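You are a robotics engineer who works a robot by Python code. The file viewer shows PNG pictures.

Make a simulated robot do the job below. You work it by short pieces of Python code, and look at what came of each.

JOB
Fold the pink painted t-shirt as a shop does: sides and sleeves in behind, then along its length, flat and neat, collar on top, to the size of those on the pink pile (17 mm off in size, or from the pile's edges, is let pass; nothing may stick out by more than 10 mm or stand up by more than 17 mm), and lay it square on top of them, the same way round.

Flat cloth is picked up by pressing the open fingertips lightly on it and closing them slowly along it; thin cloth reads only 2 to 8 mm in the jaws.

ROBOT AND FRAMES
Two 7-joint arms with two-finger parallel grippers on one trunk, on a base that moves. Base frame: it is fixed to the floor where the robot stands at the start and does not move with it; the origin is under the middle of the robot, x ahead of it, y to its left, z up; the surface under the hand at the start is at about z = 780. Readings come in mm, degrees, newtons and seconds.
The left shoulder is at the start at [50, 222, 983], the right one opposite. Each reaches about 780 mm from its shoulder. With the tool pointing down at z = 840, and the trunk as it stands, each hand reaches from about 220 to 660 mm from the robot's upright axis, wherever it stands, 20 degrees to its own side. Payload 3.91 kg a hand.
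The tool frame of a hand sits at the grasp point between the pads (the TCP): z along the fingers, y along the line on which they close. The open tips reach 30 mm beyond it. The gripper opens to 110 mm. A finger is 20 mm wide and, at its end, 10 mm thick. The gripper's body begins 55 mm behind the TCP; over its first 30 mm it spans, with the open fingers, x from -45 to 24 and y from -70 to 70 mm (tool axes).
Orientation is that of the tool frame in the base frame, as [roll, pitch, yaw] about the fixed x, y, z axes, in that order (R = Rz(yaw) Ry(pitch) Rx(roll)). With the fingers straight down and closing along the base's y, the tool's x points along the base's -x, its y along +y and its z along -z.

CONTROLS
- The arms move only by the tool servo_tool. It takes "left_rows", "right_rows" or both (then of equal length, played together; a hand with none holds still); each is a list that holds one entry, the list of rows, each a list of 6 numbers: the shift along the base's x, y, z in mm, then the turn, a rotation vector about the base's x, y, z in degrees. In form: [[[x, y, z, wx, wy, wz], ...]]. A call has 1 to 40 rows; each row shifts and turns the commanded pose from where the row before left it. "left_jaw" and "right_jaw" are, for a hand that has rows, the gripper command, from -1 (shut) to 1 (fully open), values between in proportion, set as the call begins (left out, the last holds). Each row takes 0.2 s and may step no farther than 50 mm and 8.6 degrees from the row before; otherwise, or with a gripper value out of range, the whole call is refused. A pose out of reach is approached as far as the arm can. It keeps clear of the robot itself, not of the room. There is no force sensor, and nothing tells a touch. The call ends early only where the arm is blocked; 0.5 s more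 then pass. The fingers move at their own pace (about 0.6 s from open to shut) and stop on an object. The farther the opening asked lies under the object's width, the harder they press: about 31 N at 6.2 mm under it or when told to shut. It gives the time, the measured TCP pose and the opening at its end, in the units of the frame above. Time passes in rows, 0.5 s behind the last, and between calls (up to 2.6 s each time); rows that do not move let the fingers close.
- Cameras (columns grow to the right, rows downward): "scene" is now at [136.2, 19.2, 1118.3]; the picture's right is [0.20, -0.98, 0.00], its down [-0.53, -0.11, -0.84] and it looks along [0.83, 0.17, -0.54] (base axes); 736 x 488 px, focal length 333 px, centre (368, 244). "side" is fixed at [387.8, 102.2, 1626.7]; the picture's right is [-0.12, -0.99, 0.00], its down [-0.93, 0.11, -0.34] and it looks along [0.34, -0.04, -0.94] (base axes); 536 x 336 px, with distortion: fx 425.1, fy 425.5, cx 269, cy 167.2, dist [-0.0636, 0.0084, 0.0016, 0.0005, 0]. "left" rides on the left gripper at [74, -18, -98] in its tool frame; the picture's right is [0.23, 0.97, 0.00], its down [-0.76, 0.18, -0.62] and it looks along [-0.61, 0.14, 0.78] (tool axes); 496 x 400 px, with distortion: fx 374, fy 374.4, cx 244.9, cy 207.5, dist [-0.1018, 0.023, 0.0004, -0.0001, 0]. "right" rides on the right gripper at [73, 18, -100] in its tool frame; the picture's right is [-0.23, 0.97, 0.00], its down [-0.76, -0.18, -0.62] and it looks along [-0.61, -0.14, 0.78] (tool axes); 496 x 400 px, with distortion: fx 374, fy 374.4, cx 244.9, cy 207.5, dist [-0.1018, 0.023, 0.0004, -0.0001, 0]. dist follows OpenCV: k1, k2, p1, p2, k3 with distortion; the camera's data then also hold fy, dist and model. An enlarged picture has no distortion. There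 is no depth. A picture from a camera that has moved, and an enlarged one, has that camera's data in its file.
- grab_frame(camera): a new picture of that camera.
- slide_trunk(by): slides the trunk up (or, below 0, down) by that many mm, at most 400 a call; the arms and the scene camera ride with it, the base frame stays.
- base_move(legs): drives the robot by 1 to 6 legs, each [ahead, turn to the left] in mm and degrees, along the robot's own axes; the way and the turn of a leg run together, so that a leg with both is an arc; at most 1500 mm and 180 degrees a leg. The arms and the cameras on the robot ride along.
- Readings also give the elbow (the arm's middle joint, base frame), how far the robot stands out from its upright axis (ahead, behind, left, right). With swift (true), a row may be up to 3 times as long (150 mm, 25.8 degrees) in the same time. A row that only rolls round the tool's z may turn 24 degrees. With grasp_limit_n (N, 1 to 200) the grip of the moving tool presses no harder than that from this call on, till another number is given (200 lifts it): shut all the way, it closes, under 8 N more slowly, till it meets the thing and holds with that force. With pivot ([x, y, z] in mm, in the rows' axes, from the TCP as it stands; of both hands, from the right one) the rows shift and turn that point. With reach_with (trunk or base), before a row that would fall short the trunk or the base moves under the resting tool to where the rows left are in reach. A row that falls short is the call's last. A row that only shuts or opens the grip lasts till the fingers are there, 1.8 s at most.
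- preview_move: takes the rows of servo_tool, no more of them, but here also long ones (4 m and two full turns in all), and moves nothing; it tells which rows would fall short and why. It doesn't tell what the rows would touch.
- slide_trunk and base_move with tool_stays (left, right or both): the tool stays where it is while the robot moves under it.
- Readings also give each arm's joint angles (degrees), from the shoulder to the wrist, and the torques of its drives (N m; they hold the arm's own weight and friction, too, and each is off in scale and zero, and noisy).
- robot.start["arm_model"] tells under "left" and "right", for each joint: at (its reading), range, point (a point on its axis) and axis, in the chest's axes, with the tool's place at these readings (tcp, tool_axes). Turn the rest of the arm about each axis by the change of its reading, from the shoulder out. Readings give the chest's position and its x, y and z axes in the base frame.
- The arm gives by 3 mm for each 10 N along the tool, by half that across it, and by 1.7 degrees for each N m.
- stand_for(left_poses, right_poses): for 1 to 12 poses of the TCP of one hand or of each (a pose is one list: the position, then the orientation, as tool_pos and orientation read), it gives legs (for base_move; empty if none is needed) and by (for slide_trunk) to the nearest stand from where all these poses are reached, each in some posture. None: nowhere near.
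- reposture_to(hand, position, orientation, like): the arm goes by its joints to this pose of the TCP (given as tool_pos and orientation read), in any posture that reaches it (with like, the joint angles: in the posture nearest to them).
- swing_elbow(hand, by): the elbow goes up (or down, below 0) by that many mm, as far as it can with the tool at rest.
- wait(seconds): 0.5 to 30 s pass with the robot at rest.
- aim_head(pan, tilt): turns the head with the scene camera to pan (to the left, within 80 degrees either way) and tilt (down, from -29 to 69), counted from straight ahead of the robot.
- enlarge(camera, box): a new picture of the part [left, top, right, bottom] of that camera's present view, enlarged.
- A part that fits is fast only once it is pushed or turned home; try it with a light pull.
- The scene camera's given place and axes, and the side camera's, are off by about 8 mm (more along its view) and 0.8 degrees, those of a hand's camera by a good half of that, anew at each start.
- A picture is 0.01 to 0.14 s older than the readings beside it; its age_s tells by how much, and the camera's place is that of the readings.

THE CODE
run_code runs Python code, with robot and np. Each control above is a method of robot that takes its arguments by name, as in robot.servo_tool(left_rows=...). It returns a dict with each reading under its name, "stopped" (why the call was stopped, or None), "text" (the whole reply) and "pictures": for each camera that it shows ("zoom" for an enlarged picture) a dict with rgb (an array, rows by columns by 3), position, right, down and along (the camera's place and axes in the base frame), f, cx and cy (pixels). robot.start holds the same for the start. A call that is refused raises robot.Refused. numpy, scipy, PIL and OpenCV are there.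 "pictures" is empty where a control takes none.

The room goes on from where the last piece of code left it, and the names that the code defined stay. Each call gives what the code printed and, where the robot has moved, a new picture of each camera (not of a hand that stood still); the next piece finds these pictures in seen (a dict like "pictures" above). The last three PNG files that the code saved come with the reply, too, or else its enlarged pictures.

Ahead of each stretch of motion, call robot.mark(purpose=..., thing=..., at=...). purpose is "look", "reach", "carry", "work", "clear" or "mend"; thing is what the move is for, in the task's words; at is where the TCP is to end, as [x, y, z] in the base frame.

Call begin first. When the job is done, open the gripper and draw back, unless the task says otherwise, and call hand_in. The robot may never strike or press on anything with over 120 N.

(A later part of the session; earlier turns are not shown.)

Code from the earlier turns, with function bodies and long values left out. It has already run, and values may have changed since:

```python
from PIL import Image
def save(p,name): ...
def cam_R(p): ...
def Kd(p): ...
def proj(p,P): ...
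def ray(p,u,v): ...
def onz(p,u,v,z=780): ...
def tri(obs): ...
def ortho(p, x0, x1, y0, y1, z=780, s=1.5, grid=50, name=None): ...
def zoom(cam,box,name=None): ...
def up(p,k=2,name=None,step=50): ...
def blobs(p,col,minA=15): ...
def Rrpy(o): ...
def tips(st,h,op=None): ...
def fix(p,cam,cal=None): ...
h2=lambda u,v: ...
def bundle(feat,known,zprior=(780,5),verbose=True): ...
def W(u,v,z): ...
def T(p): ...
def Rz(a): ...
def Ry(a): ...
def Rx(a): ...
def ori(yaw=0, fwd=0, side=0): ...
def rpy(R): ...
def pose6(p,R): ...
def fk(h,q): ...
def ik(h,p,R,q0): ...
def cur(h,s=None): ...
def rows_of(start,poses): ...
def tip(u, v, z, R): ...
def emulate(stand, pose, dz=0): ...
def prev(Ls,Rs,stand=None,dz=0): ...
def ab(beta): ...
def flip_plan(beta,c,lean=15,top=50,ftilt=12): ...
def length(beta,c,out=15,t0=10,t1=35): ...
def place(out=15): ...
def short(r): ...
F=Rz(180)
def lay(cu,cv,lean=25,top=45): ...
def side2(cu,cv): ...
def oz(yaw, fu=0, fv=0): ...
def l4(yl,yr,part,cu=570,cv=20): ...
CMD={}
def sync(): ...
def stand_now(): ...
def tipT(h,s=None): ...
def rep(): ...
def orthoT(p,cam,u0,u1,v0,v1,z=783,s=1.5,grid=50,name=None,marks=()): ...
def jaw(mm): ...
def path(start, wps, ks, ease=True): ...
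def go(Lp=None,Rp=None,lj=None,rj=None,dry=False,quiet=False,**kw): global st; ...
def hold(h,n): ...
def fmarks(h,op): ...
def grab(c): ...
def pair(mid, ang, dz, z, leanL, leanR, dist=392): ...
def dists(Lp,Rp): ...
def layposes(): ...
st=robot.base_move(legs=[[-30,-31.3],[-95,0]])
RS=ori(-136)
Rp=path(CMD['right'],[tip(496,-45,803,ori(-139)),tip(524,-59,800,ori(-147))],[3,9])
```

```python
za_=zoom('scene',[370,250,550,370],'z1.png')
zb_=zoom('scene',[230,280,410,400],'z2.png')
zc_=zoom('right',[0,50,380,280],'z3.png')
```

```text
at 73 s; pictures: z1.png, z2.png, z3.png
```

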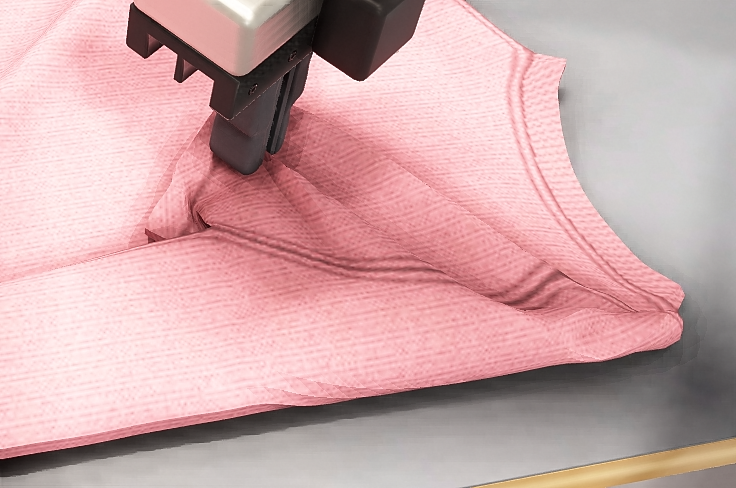

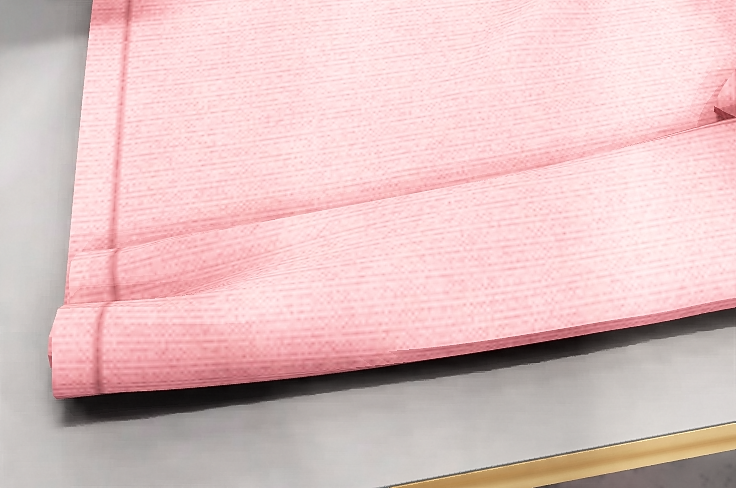

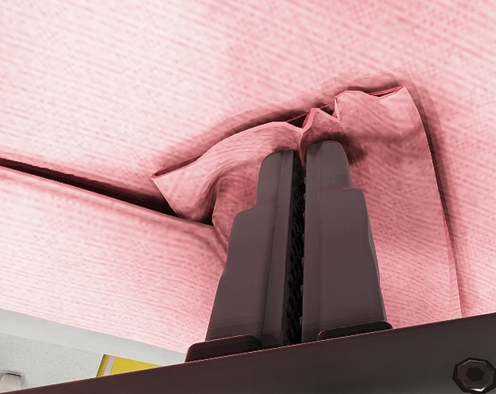

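```python
RL=ori(-90,0,5)@F
Lp=hold('left',2)+path(CMD['left'],[tip(652,214,812,ori(-90,0,-4)@F),tip(570,214,840,ori(-90,0,0)@F),tip(476,213,825,RL)],[4,9,14])
robot.mark(purpose='mend',thing='near hem corner of the pink painted t-shirt',at=list(Lp[-1][0]))
go(Lp,None,lj=32,grasp_limit_n=28)
pl=grab('left')
orthoT(pl,'left',400,540,140,280,z=791,s=4,grid=20,name='o2.png',marks=fmarks('left',32));
zoom('left',[100,0,420,260],'z1.png');
```

```text
t 77.2 stopped None stand [ 89.2 124.9  -0.3] chest z 1113.6
left tip [475.4 213.4 825.4] err [-0.6  0.5  0.4] open 31.9 q [100.7, 30.0, -116.0, 115.2, -95.5, 66.9, -4.4] elbow [ 406.  476. 1155.]
right tip [523.8 -59.  800.4] err [-0.2 -0.   0.4] open 2.2 q [91.2, 42.1, -109.3, 102.5, -93.3, 71.7, 27.6] elbow [ 372. -286. 1112.]
at 77 s; pictures: scene, left, side, o2.png, z1.png
```

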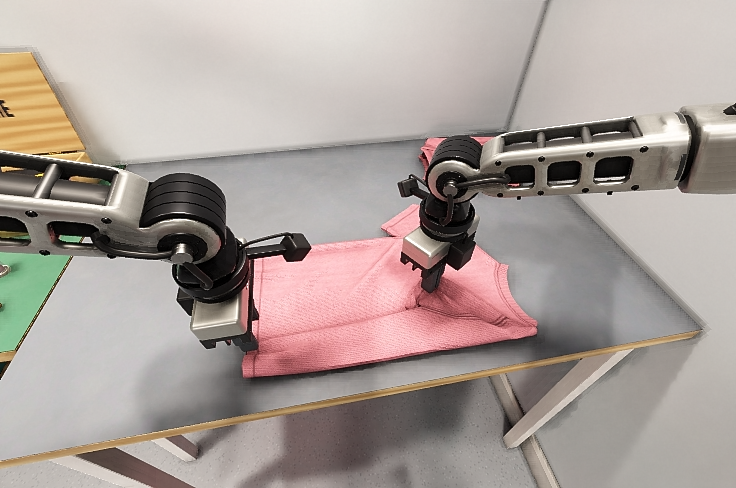

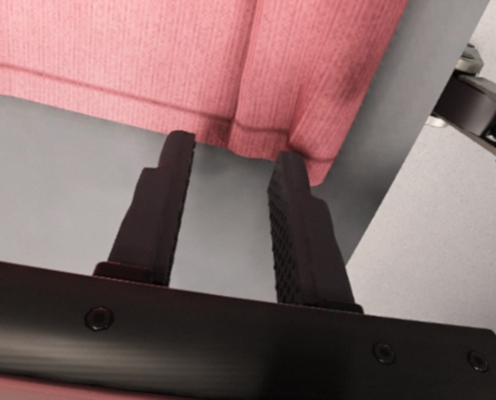

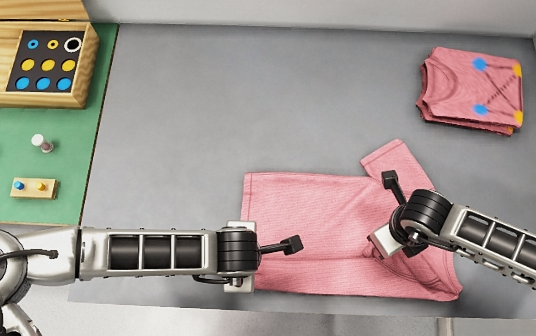

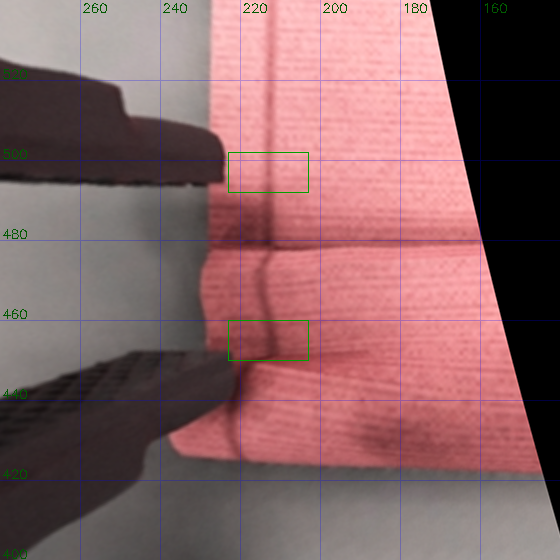

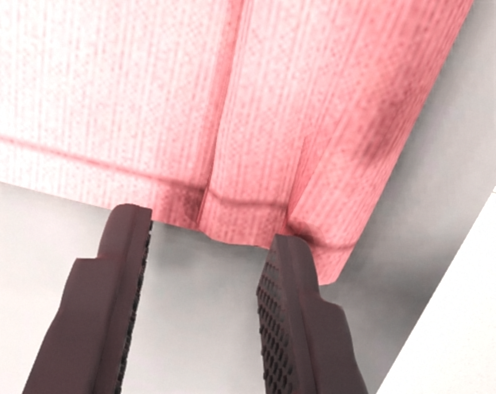

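```python
Lp=path(CMD['left'],[tip(473,214,805,RL),tip(471,214,784.2,RL)],[3,6])
robot.mark(purpose='mend',thing='near hem corner of the pink painted t-shirt',at=list(Lp[-1][0]))
go(Lp,None)
a=grab('left')['rgb']
go(hold('left',1),None,lj=0,grasp_limit_n=7.5)
Image.fromarray(np.hstack([a,grab('left')['rgb']]).astype(np.uint8)).save('o1.png')
```

```text
t 78.7 stopped None stand [ 89.2 125.   -0.3] chest z 1113.8
left tip [471.2 214.5 788.3] err [0.2 0.6 4.1] open 31.6 q [96.1, 29.0, -118.5, 113.8, -101.1, 64.1, -2.4] elbow [ 411.  472. 1133.]
right tip [523.6 -59.1 800.4] err [-0.4 -0.1  0.4] open 2.2 q [91.2, 42.1, -109.4, 102.4, -93.3, 71.6, 27.6] elbow [ 372. -286. 1112.]
t 81.1 stopped None stand [ 89.2 124.9  -0.3] chest z 1113.7
left tip [468.8 213.9 787.6] err [-2.2 -0.   3.4] open 3.1 q [96.0, 29.0, -118.5, 114.3, -101.5, 64.0, -2.1] elbow [ 411.  472. 1132.]
right tip [523.1 -59.2 800.5] err [-0.9 -0.2  0.5] open 2.2 q [91.2, 42.1, -109.4, 102.5, -93.3, 71.7, 27.6] elbow [ 372. -287. 1112.]
at 81 s; pictures: scene, left, side, o1.png
```

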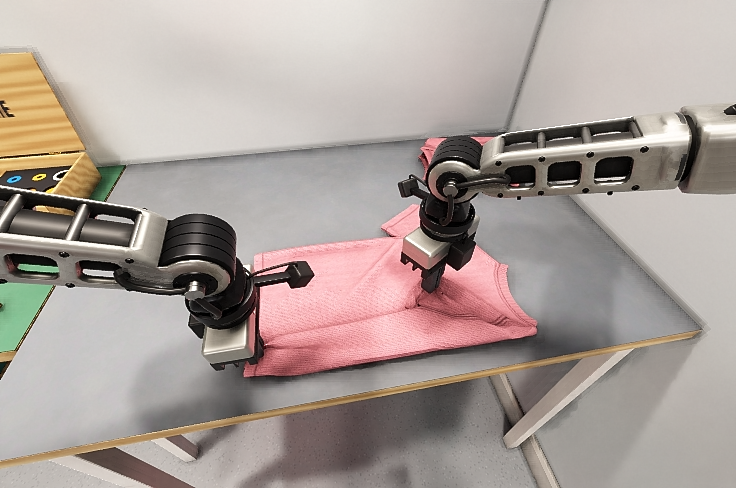

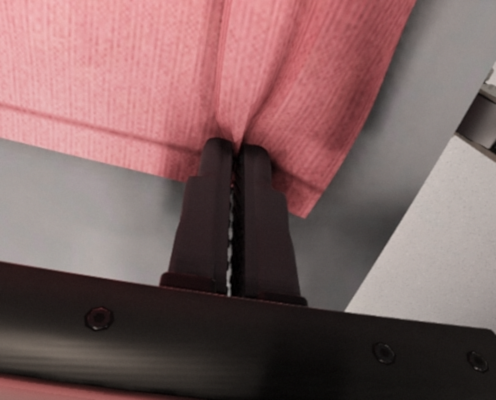

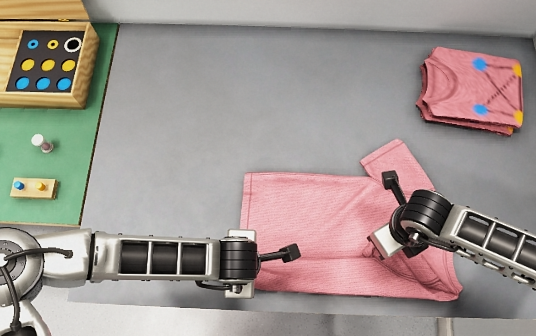

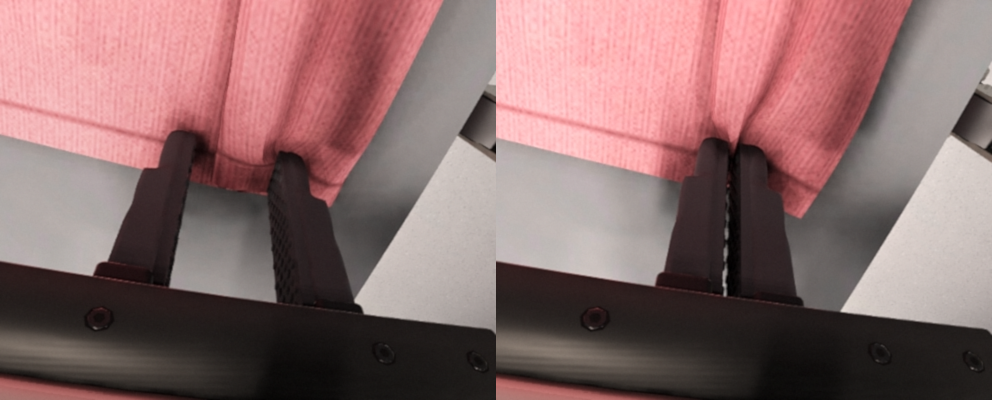

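```python
Lp=path(CMD['left'],[tip(460,214,815,ori(-90,0,3)@F),tip(428,214,838,ori(-90,0,0)@F),tip(398,214,832,ori(-90,0,0)@F)],[4,9,14])
Rp=path(CMD['right'],[tip(502,-56,838,ori(-140)),tip(455,-53,882,ori(-120)),tip(415,-52,892,ori(-105))],[4,9,14])
robot.mark(purpose='mend',thing='near side of the pink painted t-shirt',at=list(Lp[-1][0]))
go(Lp,Rp,lj=0,rj=0,grasp_limit_n=25);print(st['stands out'])
zoom('scene',[210,240,570,440],'z1.png');zoom('side',[220,180,480,336],'z2.png');
```

```text
t 84.3 stopped None stand [ 89.2 125.   -0.3] chest z 1112.1
left tip [397.5 214.3 832.1] err [-0.6  0.3  0.1] open 2.5 q [101.9, 31.4, -115.5, 127.9, -93.8, 68.7, 5.2] elbow [ 402.  482. 1158.]
right tip [414.5 -51.7 892.7] err [-0.4  0.3  0.7] open 2.2 q [103.5, 52.4, -104.8, 130.8, -86.2, 81.6, 1.9] elbow [ 330. -325. 1153.]
[390.0, 290.0, 430.0, 510.0]
at 85 s; pictures: scene, right, left, side, z1.png, z2.png
```

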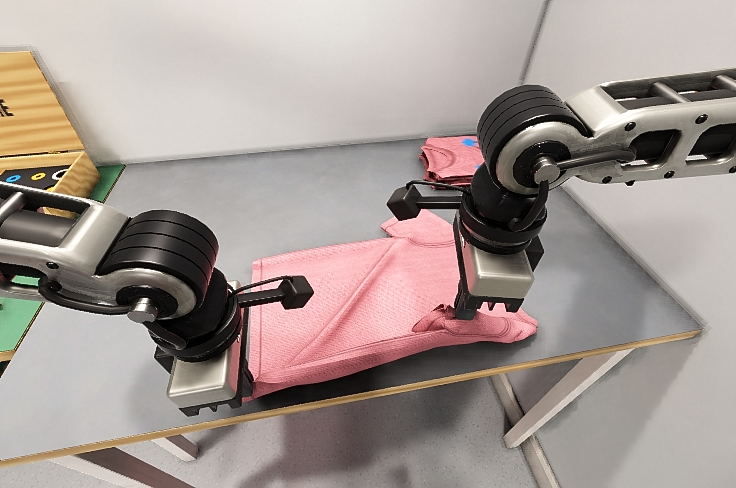

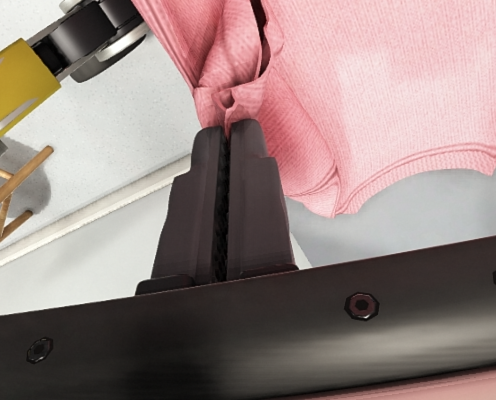

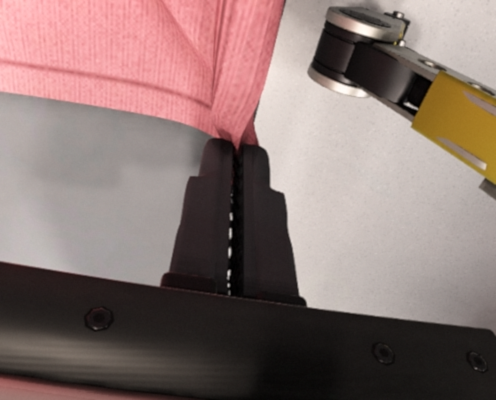

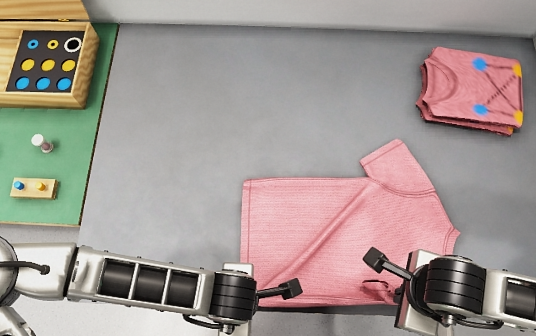

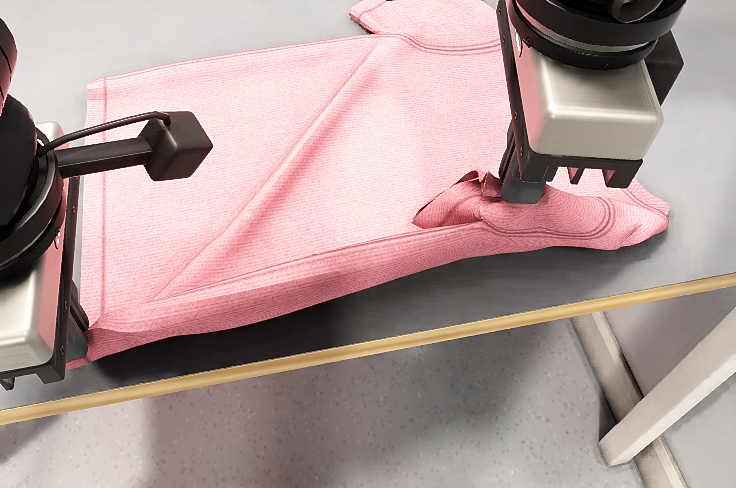

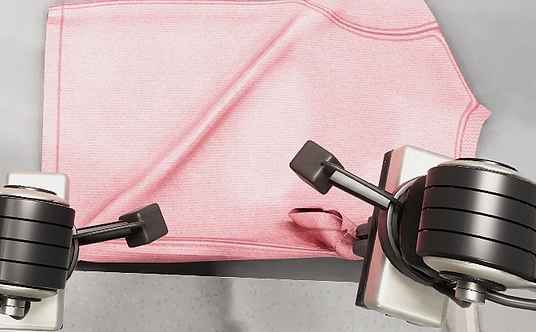

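```python
Lp=path(CMD['left'],[tip(412,215,830,ori(-90,0,-8)@F),tip(432,215,820,ori(-90,0,-16)@F),tip(441,215,802,ori(-90,0,-22)@F)],[4,9,14])
Rp=path(CMD['right'],[tip(447,-53,878,ori(-115)),tip(482,-54,840,ori(-132)),tip(494,-54,799,ori(-143))],[4,9,14])
robot.mark(purpose='mend',thing='near side of the pink painted t-shirt',at=list(Rp[-1][0]))
go(Lp,Rp,quiet=True)
Rp=hold('right',2)+path(CMD['right'],[tip(497,-58,835,ori(-143)),tip(530,-105,850,ori(-150))],[3,7])
go(None,Rp,rj=30)
pr=grab('right')
orthoT(pr,'right',390,590,-200,30,z=791,s=3.5,grid=20,name='o2.png');
orthoT(grab('scene'),'scene',370,850,-300,330,z=788,s=1.6,name='o1.png');
```

```text
t 90.5 stopped None stand [ 89.2 125.   -0.3] chest z 1113.6
left tip [440.2 215.4 802.5] err [-0.8  0.4  0.5] open 2.5 q [91.4, 27.0, -112.1, 97.4, -70.4, 77.1, -25.5] elbow [ 416.  461. 1113.]
right tip [ 529.  -105.4  849.7] err [-0.9 -0.5 -0.3] open 30.1 q [95.9, 50.2, -106.0, 103.7, -88.8, 78.0, 22.5] elbow [ 342. -317. 1129.]
at 90 s; pictures: scene, right, left, side, o2.png, o1.png
```

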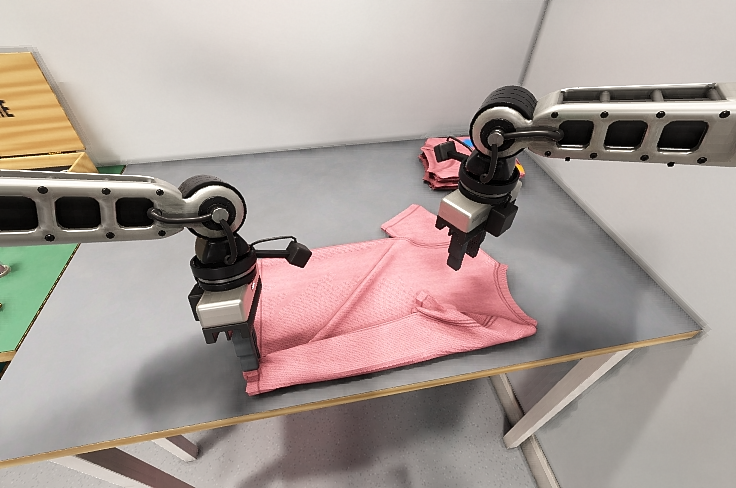

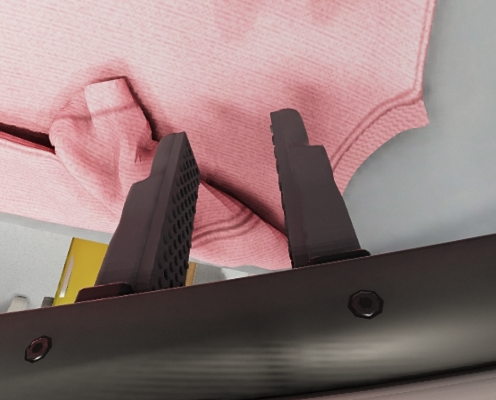

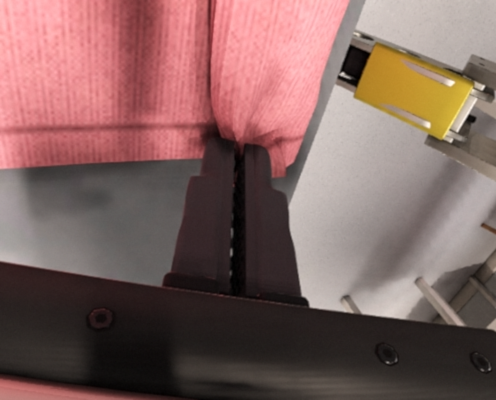

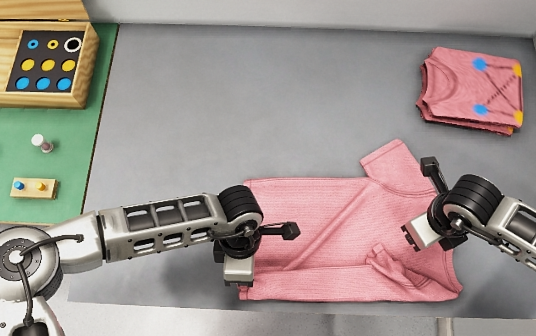

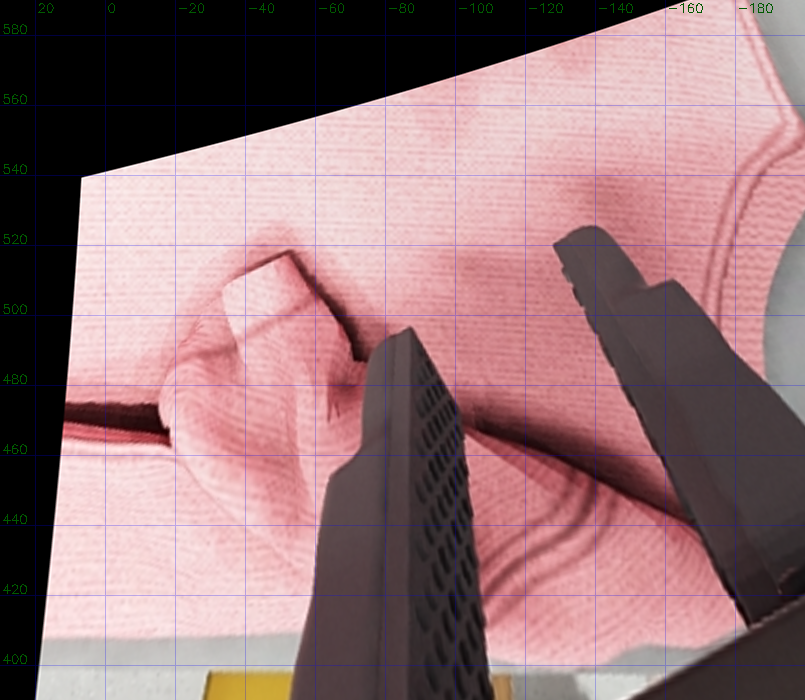

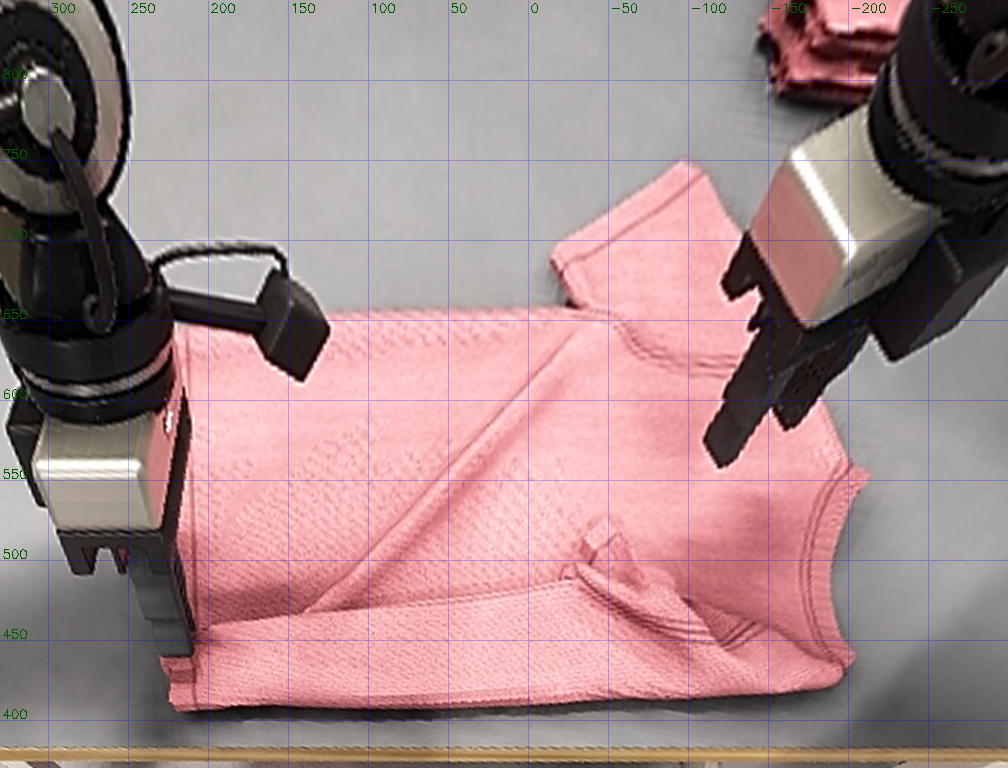

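```python
za_=zoom('scene',[395,265,545,365],'z1.png')
zb_=zoom('side',[355,230,470,310],'z2.png')
zc_=zoom('right',[20,50,330,290],'z3.png')
```

```text
at 90 s; pictures: z1.png, z2.png, z3.png
```

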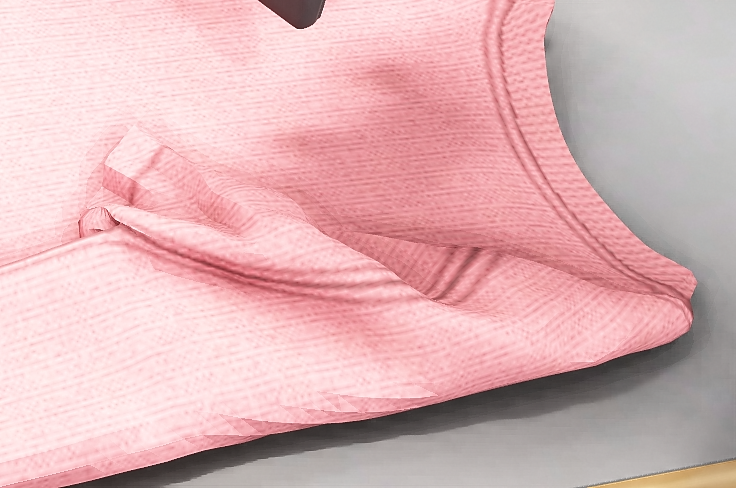

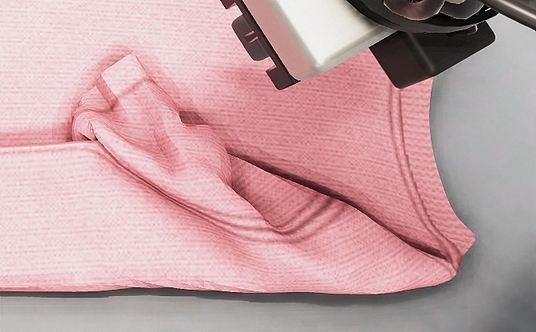

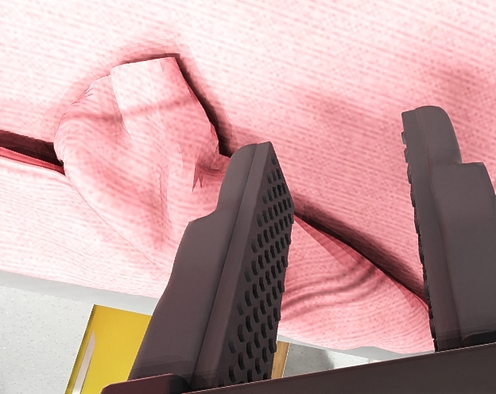

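```python
RL=ori(-90,0,7)@F;RR=ori(-90,0,7)
Lp=hold('left',2)+path(CMD['left'],[tip(458,215,826,ori(-90,0,-20)@F),tip(438,213,840,ori(-90,0,-4)@F),tip(414,211,826,RL)],[4,8,12])
Rp=path(CMD['right'],[tip(470,-145,845,ori(-115,0,4)),tip(424,-165,826,RR)],[7,14])
robot.mark(purpose='mend',thing='folded near edge of the pink painted t-shirt',at=list(Lp[-1][0]))
go(Lp,Rp,lj=38,rj=34,grasp_limit_n=28);print(st['stands out'])
a=orthoT(grab('left'),'left',370,490,150,270,z=787,s=4,grid=20,marks=fmarks('left',38))
b=orthoT(grab('right'),'right',370,490,-230,-110,z=787,s=4,grid=20,marks=fmarks('right',34))
Image.fromarray(np.hstack([a,b])).save('o2.png')
```

```text
t 93.8 stopped None stand [ 89.2 124.9  -0.3] chest z 1112.9
left tip [412.7 211.4 826.8] err [-1.3  0.4  0.8] open 38.4 q [102.3, 29.9, -117.6, 129.5, -102.9, 67.9, 11.4] elbow [ 405.  476. 1160.]
right tip [ 423.4 -164.6  825.8] err [-0.6  0.3 -0.2] open 34.1 q [96.3, 76.7, -113.0, 132.1, -106.5, 72.5, -32.4] elbow [ 224. -386. 1115.]
[380.0, 290.0, 420.0, 570.0]
at 94 s; pictures: scene, right, left, side, o2.png
```

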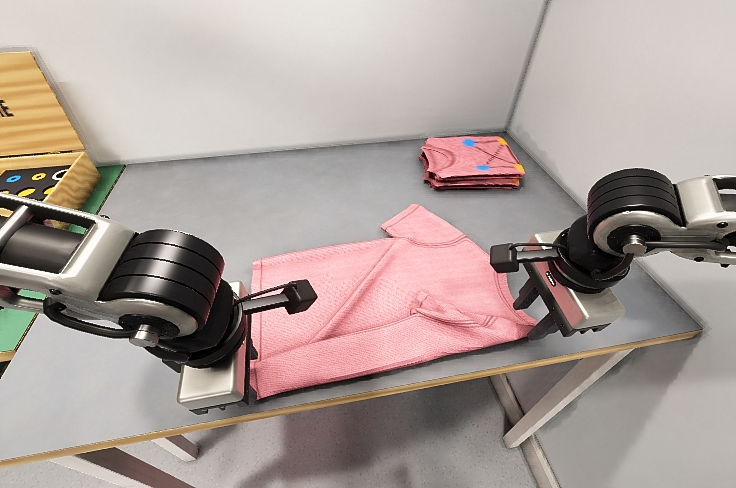

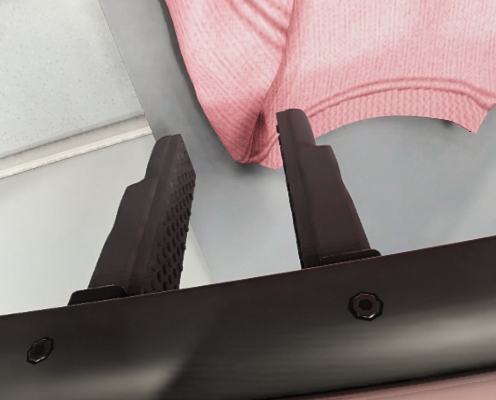

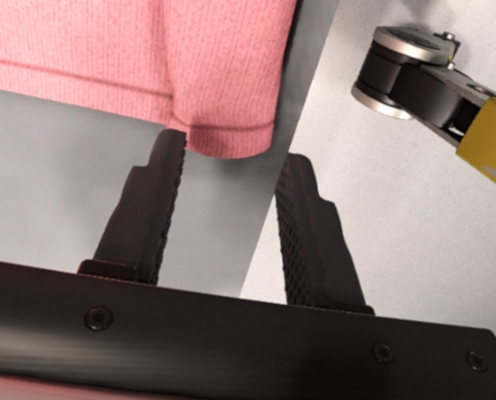

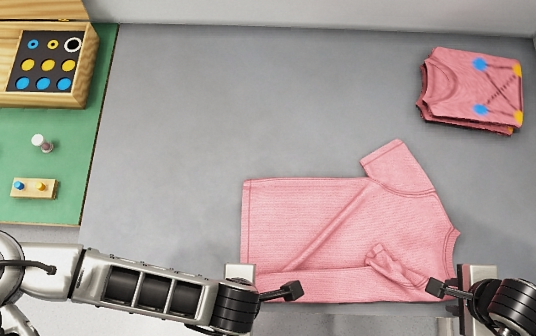

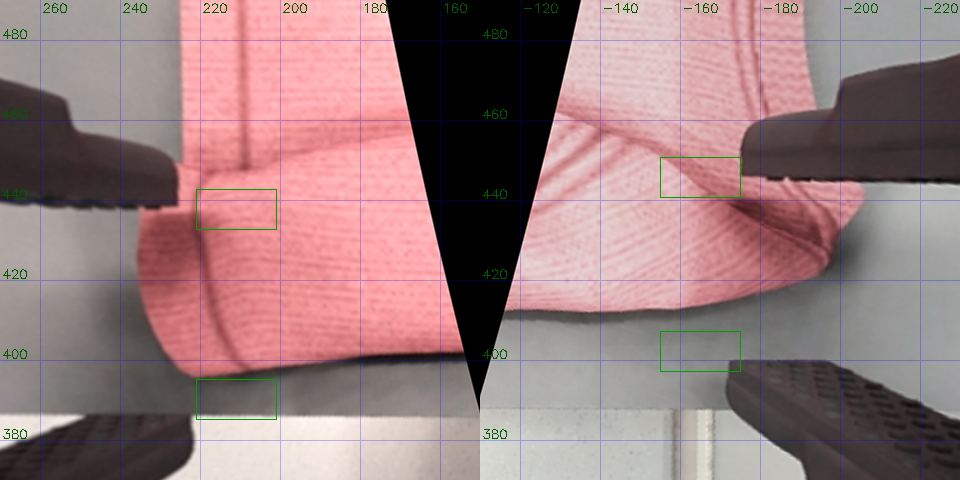

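```python
RL=ori(-90,0,6)@F;RR=ori(-90,0,6)
Lp=path(CMD['left'],[tip(408,208,806,RL),tip(407,208,781,RL)],[3,7]);Rp=path(CMD['right'],[tip(421,-165,806,RR),tip(421,-165,781,RR)],[3,7])
robot.mark(purpose='mend',thing='folded near edge of the pink painted t-shirt',at=list(Lp[-1][0]))
go(Lp,Rp)
Image.fromarray(np.hstack([grab('left')['rgb'],grab('right')['rgb']]).astype(np.uint8)).save('o1.png')
Lp=path(CMD['left'],[tip(423,208,782.3,RL)],[9],ease=False);Rp=path(CMD['right'],[tip(435,-165,782.3,RR)],[9],ease=False)
go(Lp,Rp,lj=0,rj=0,grasp_limit_n=7.5)
```

```text
t 95.8 stopped None stand [ 89.2 124.9  -0.3] chest z 1114.3
left tip [406.9 208.9 783.7] err [-0.4  0.8  2.7] open 38.4 q [96.4, 27.0, -121.8, 126.6, -110.1, 65.1, 14.4] elbow [ 414.  463. 1134.]
right tip [ 420.2 -164.9  782.8] err [-0.8  0.2  1.8] open 34.1 q [89.8, 73.8, -115.9, 128.8, -112.7, 66.9, -30.3] elbow [ 237. -381. 1105.]
t 98.1 stopped None stand [ 89.2 125.   -0.3] chest z 1114.2
left tip [421.6 208.3 785. ] err [-1.5  0.4  2.7] open 9.6 q [96.7, 27.5, -121.1, 123.8, -108.0, 64.3, 10.6] elbow [ 413.  465. 1135.]
right tip [ 433.8 -164.8  783.5] err [-1.4  0.1  1.2] open 4.3 q [89.9, 72.3, -115.0, 126.2, -111.1, 66.4, -31.7] elbow [ 245. -379. 1105.]
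at 98 s; pictures: scene, right, left, side, o1.png
```

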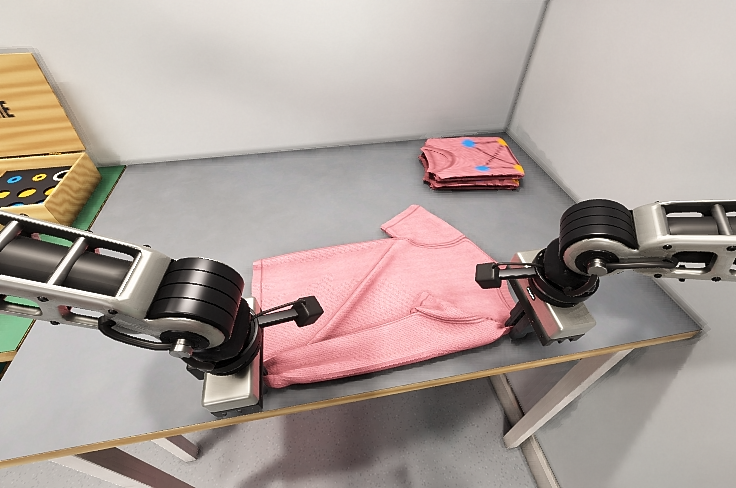

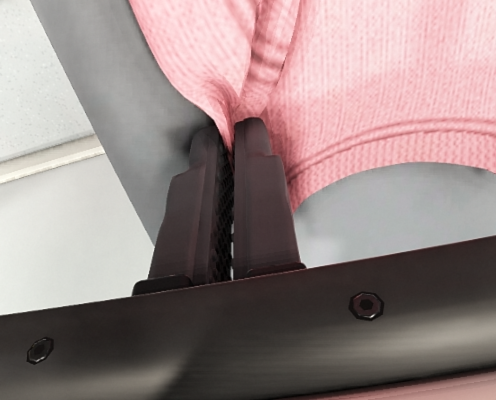

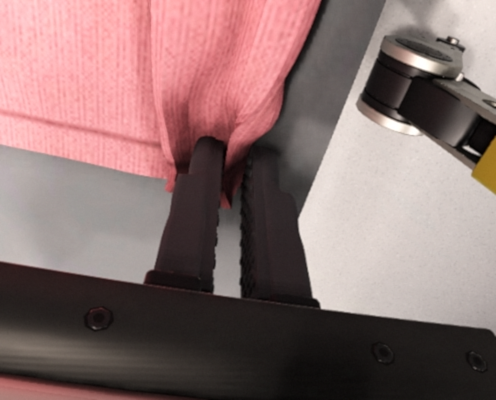

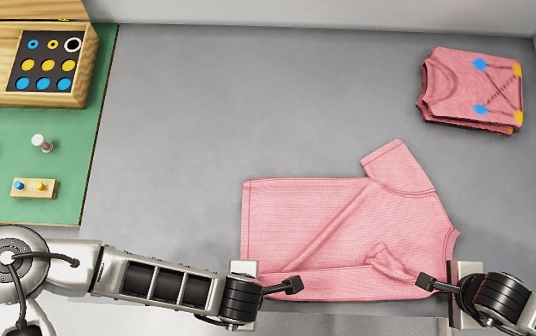

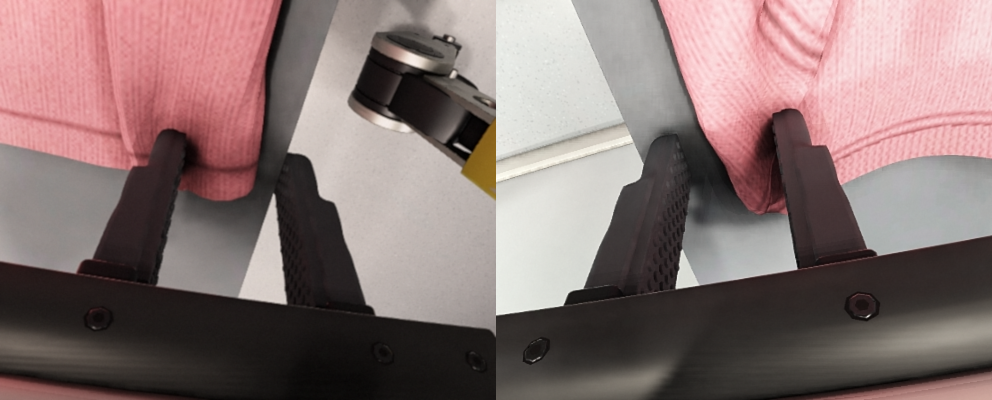

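```python
W_=[(440,830,10),(520,920,20),(625,1020,32)];ks=[5,12,21]
Lp=path(CMD['left'],[tip(u-6,210,z,ori(-90,0,l)@F) for u,z,l in W_],ks);Rp=path(CMD['right'],[tip(u+4,-166,z,ori(-90,0,l)) for u,z,l in W_],ks)
robot.mark(purpose='mend',thing='pink painted t-shirt (hang the sleeve out)',at=list(Lp[-1][0]))
go(Lp,Rp,lj=0,rj=0,grasp_limit_n=28);print(st['stands out'])
zoom('scene',[170,70,550,300],'z1.png');
```

```text
t 102.8 stopped None stand [ 89.2 124.9  -0.3] chest z 1113.2
left tip [ 618.5  210.3 1020. ] err [-0.5  0.3  0.1] open 3.4 q [118.8, 28.9, -107.5, 103.0, -97.3, 72.3, -14.3] elbow [ 382.  470. 1238.]
right tip [ 627.9 -165.8 1019.1] err [-1.2  0.1 -0.9] open 3.7 q [110.8, 60.6, -98.6, 104.9, -100.3, 73.3, -44.2] elbow [ 291. -351. 1168.]
[550.0, 290.0, 410.0, 540.0]
at 103 s; pictures: scene, right, left, side, z1.png
```

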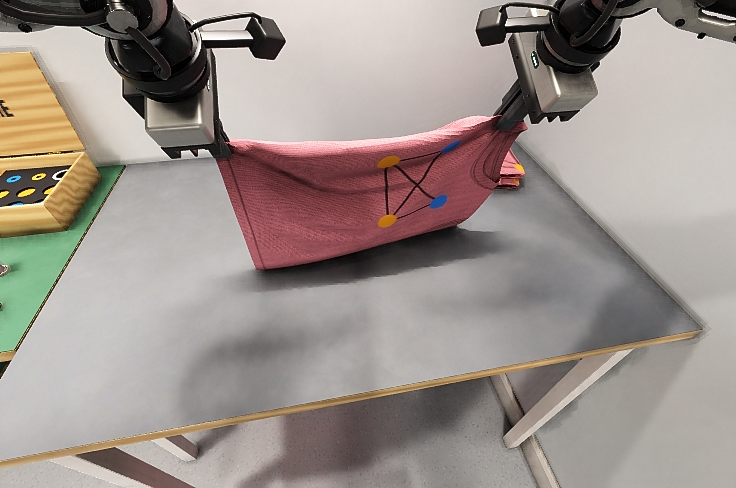

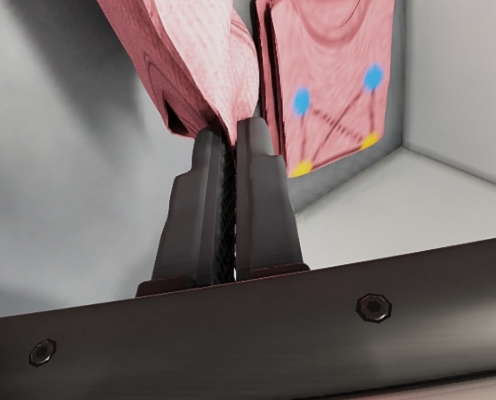

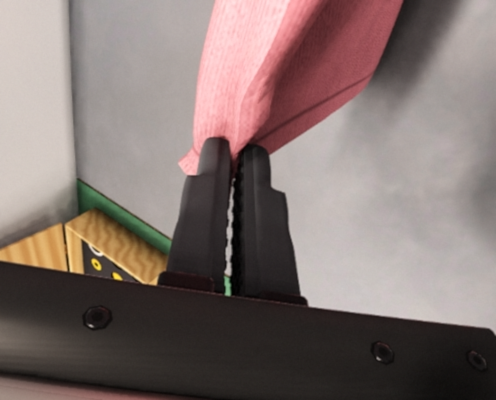

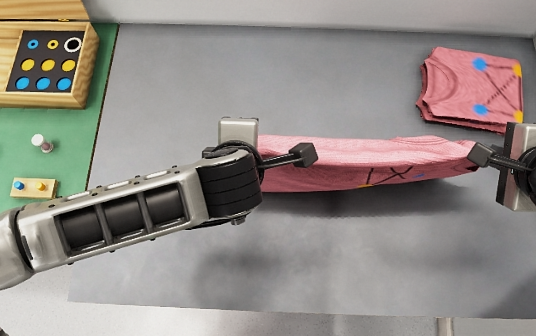

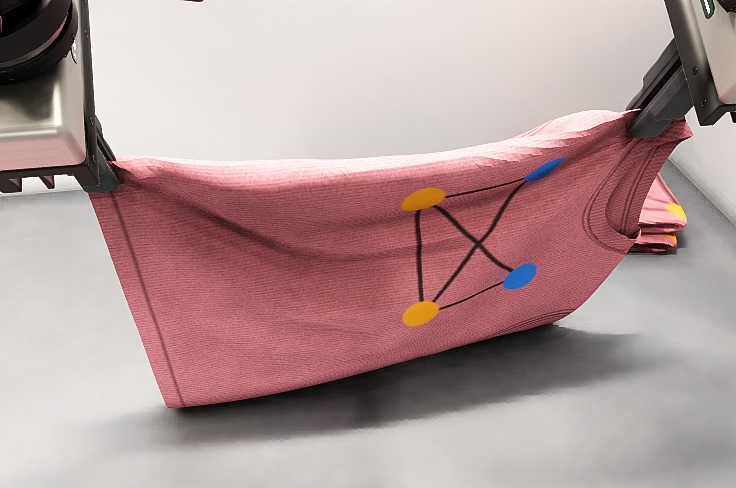

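```python
zoom('side',[340,110,500,210],'z1.png');zoom('right',[60,0,320,200],'z2.png');zoom('left',[130,0,420,220],'z3.png');
```

```text
at 104 s; pictures: z1.png, z2.png, z3.png
```

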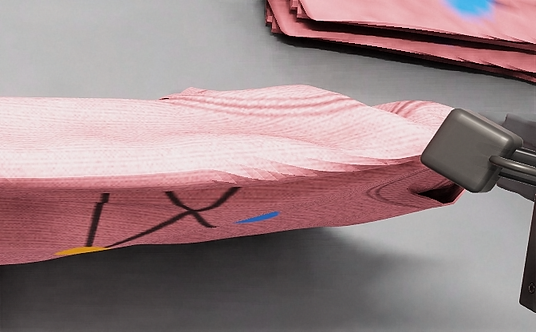

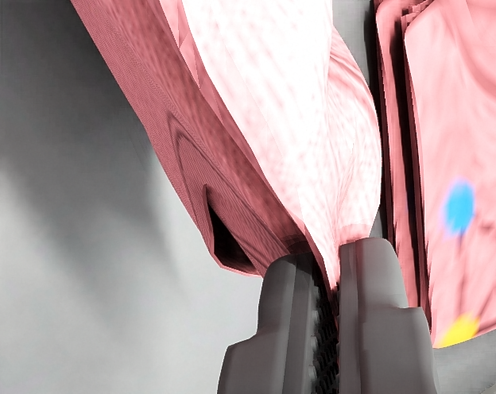

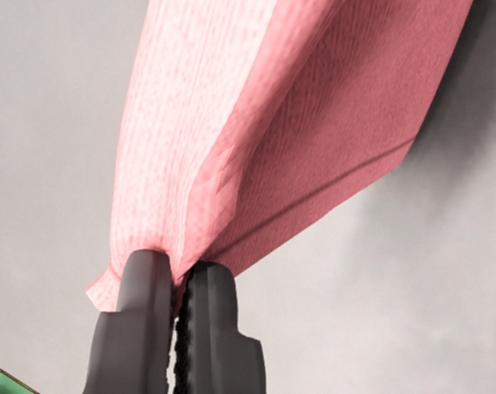

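```python
Lp=path(CMD['left'],[tip(690,213,1135,ori(-90,0,40)@F)],[9]);Rp=path(CMD['right'],[tip(692,-169,1135,ori(-90,0,40))],[9])
def shake(P,ds): return [(P[0]+W(*d),P[1]) for d in ds]
ds=[(0,0,0),(15,0,75),(0,0,0),(15,0,75),(0,0,0),(0,0,0),(0,0,0)]
Lp+=shake(Lp[-1],ds);Rp+=shake(Rp[-1],ds)
robot.mark(purpose='mend',thing='pink painted t-shirt (shake the sleeve out)',at=list(Lp[-1][0]))
go(Lp,Rp,swift=True)
zoom('side',[230,40,536,230],'z1.png');zoom('scene',[170,0,550,270],'z2.png');
```

```text
t 107.3 stopped None stand [ 89.3 124.9  -0.3] chest z 1113.0
left tip [ 690.2  213.1 1134.5] err [ 0.2  0.1 -0.5] open 3.4 q [124.1, 23.3, -103.6, 82.1, -93.5, 73.6, -29.9] elbow [ 377.  443. 1267.]
right tip [ 690.8 -168.3 1134.2] err [-1.3  0.7 -0.9] open 3.7 q [118.2, 50.2, -95.0, 85.6, -96.6, 75.2, -53.7] elbow [ 320. -317. 1209.]
at 107 s; pictures: scene, right, left, side, z1.png, z2.png
```

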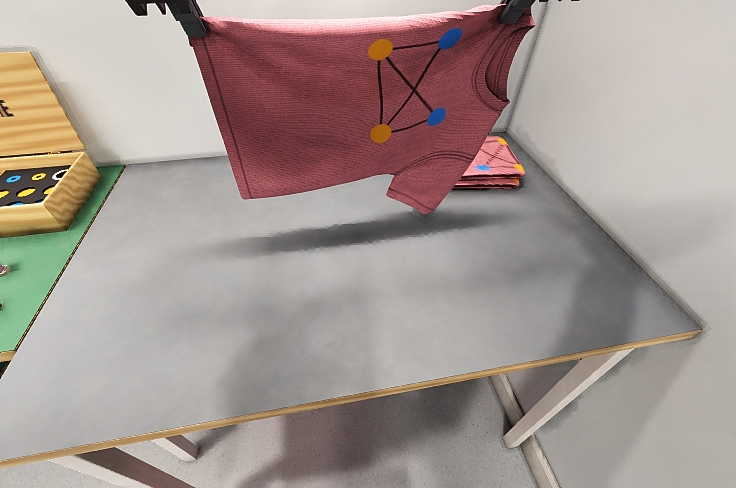

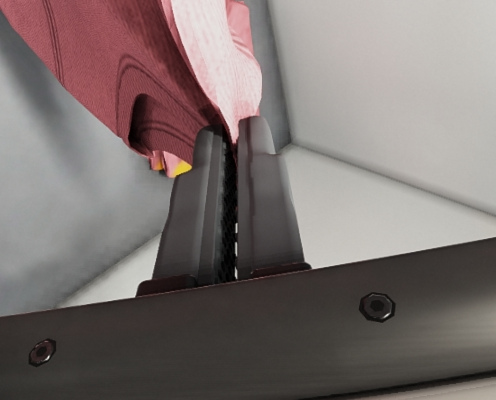

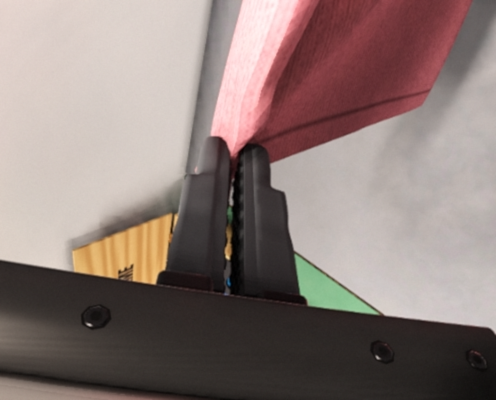

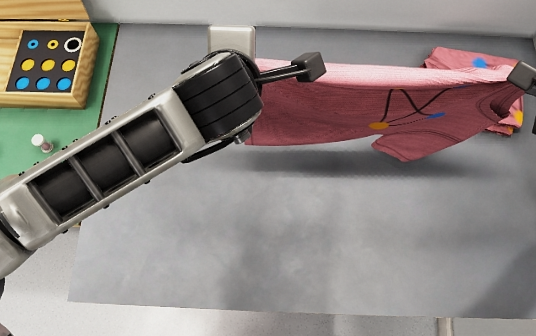

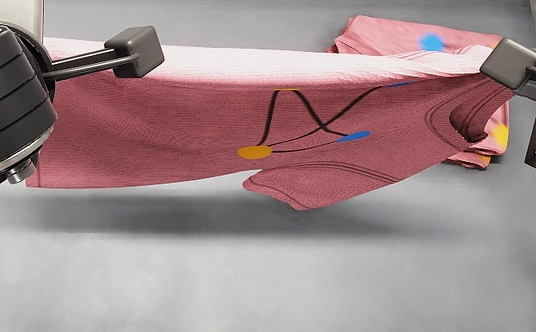

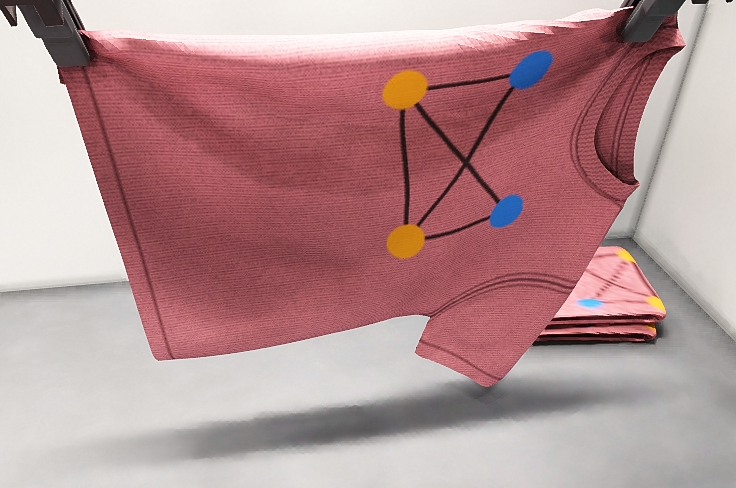

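```python
zs=zoom('side',[230,40,536,230]);zc2=zoom('scene',[170,0,550,270])
A=fix(zc2,'scene');B=fix(zs,'side')
for n,a,b in [('tip',(488,387),(302,211)),('low',(416,352),(243,187)),('hem',(157,361),(27,187)),('yR',(405,241),(254,153)),('bR',(506,210),(353,137))]:
    X,e=tri([(A,*a),(B,*b)]);print(n,T(X).round(),np.round(e,1))
```

```text
tip [ 692. -107.  804.] [0.5 0.5]
low [698. -25. 858.] [0. 0.]
hem [672. 218. 900.] [0.4 0.4]
yR [678.  -5. 991.] [0.2 0.2]
bR [ 691.  -96. 1004.] [0.4 0.4]
at 109 s; pictures: 233_zoom.png, 234_zoom.png
```

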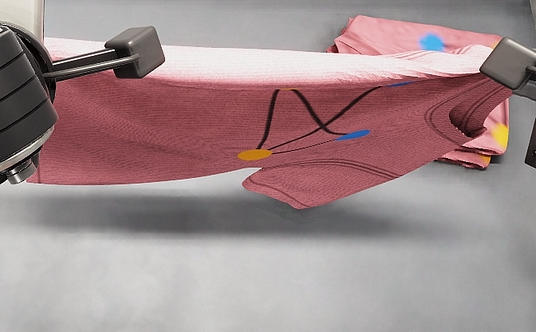

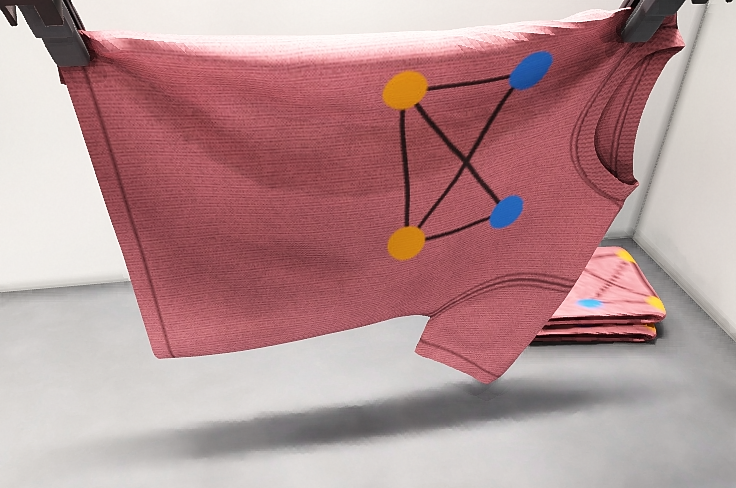

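```python
R_=[(822,1132,50),(778,1098,48),(665,1000,40),(555,898,32),(475,824,26),(446,796,24)]
oL=[10,18,22,14,4,0]
ks=[8,13,20,28,35,40]
Rp=path(CMD['right'],[tip(u,-167,z,ori(-90,0,l)) for u,z,l in R_],ks);Lp=path(CMD['left'],[tip(u+o,214,z,ori(-90,0,l)@F) for (u,z,l),o in zip(R_,oL)],ks)
robot.mark(purpose='work',thing='pink painted t-shirt (lay it face down, near side folded in)',at=list(Lp[-1][0]))
if go(Lp,Rp,dry=True):
    go(Lp,Rp);print(st['stands out'])
    orthoT(grab('scene'),'scene',370,850,-300,330,z=788,s=1.6,name='o1.png');
```

```text
left 40 max step 29.7 1.5
right 40 max step 29.8 1.5
preview: OK
t 116.9 stopped None stand [ 89.2 125.   -0.3] chest z 1113.4
left tip [445.7 214.8 796. ] err [-0.5  0.8 -0.1] open 3.4 q [96.8, 26.5, -124.8, 131.8, -131.9, 72.2, 27.6] elbow [ 415.  461. 1135.]
right tip [ 445.6 -166.5  796. ] err [-0.4  0.6 -0. ] open 3.7 q [87.0, 79.7, -116.7, 136.4, -136.9, 60.5, -19.5] elbow [ 207. -390. 1101.]
[380.0, 290.0, 410.0, 580.0]
at 117 s; pictures: scene, right, left, side, o1.png
```

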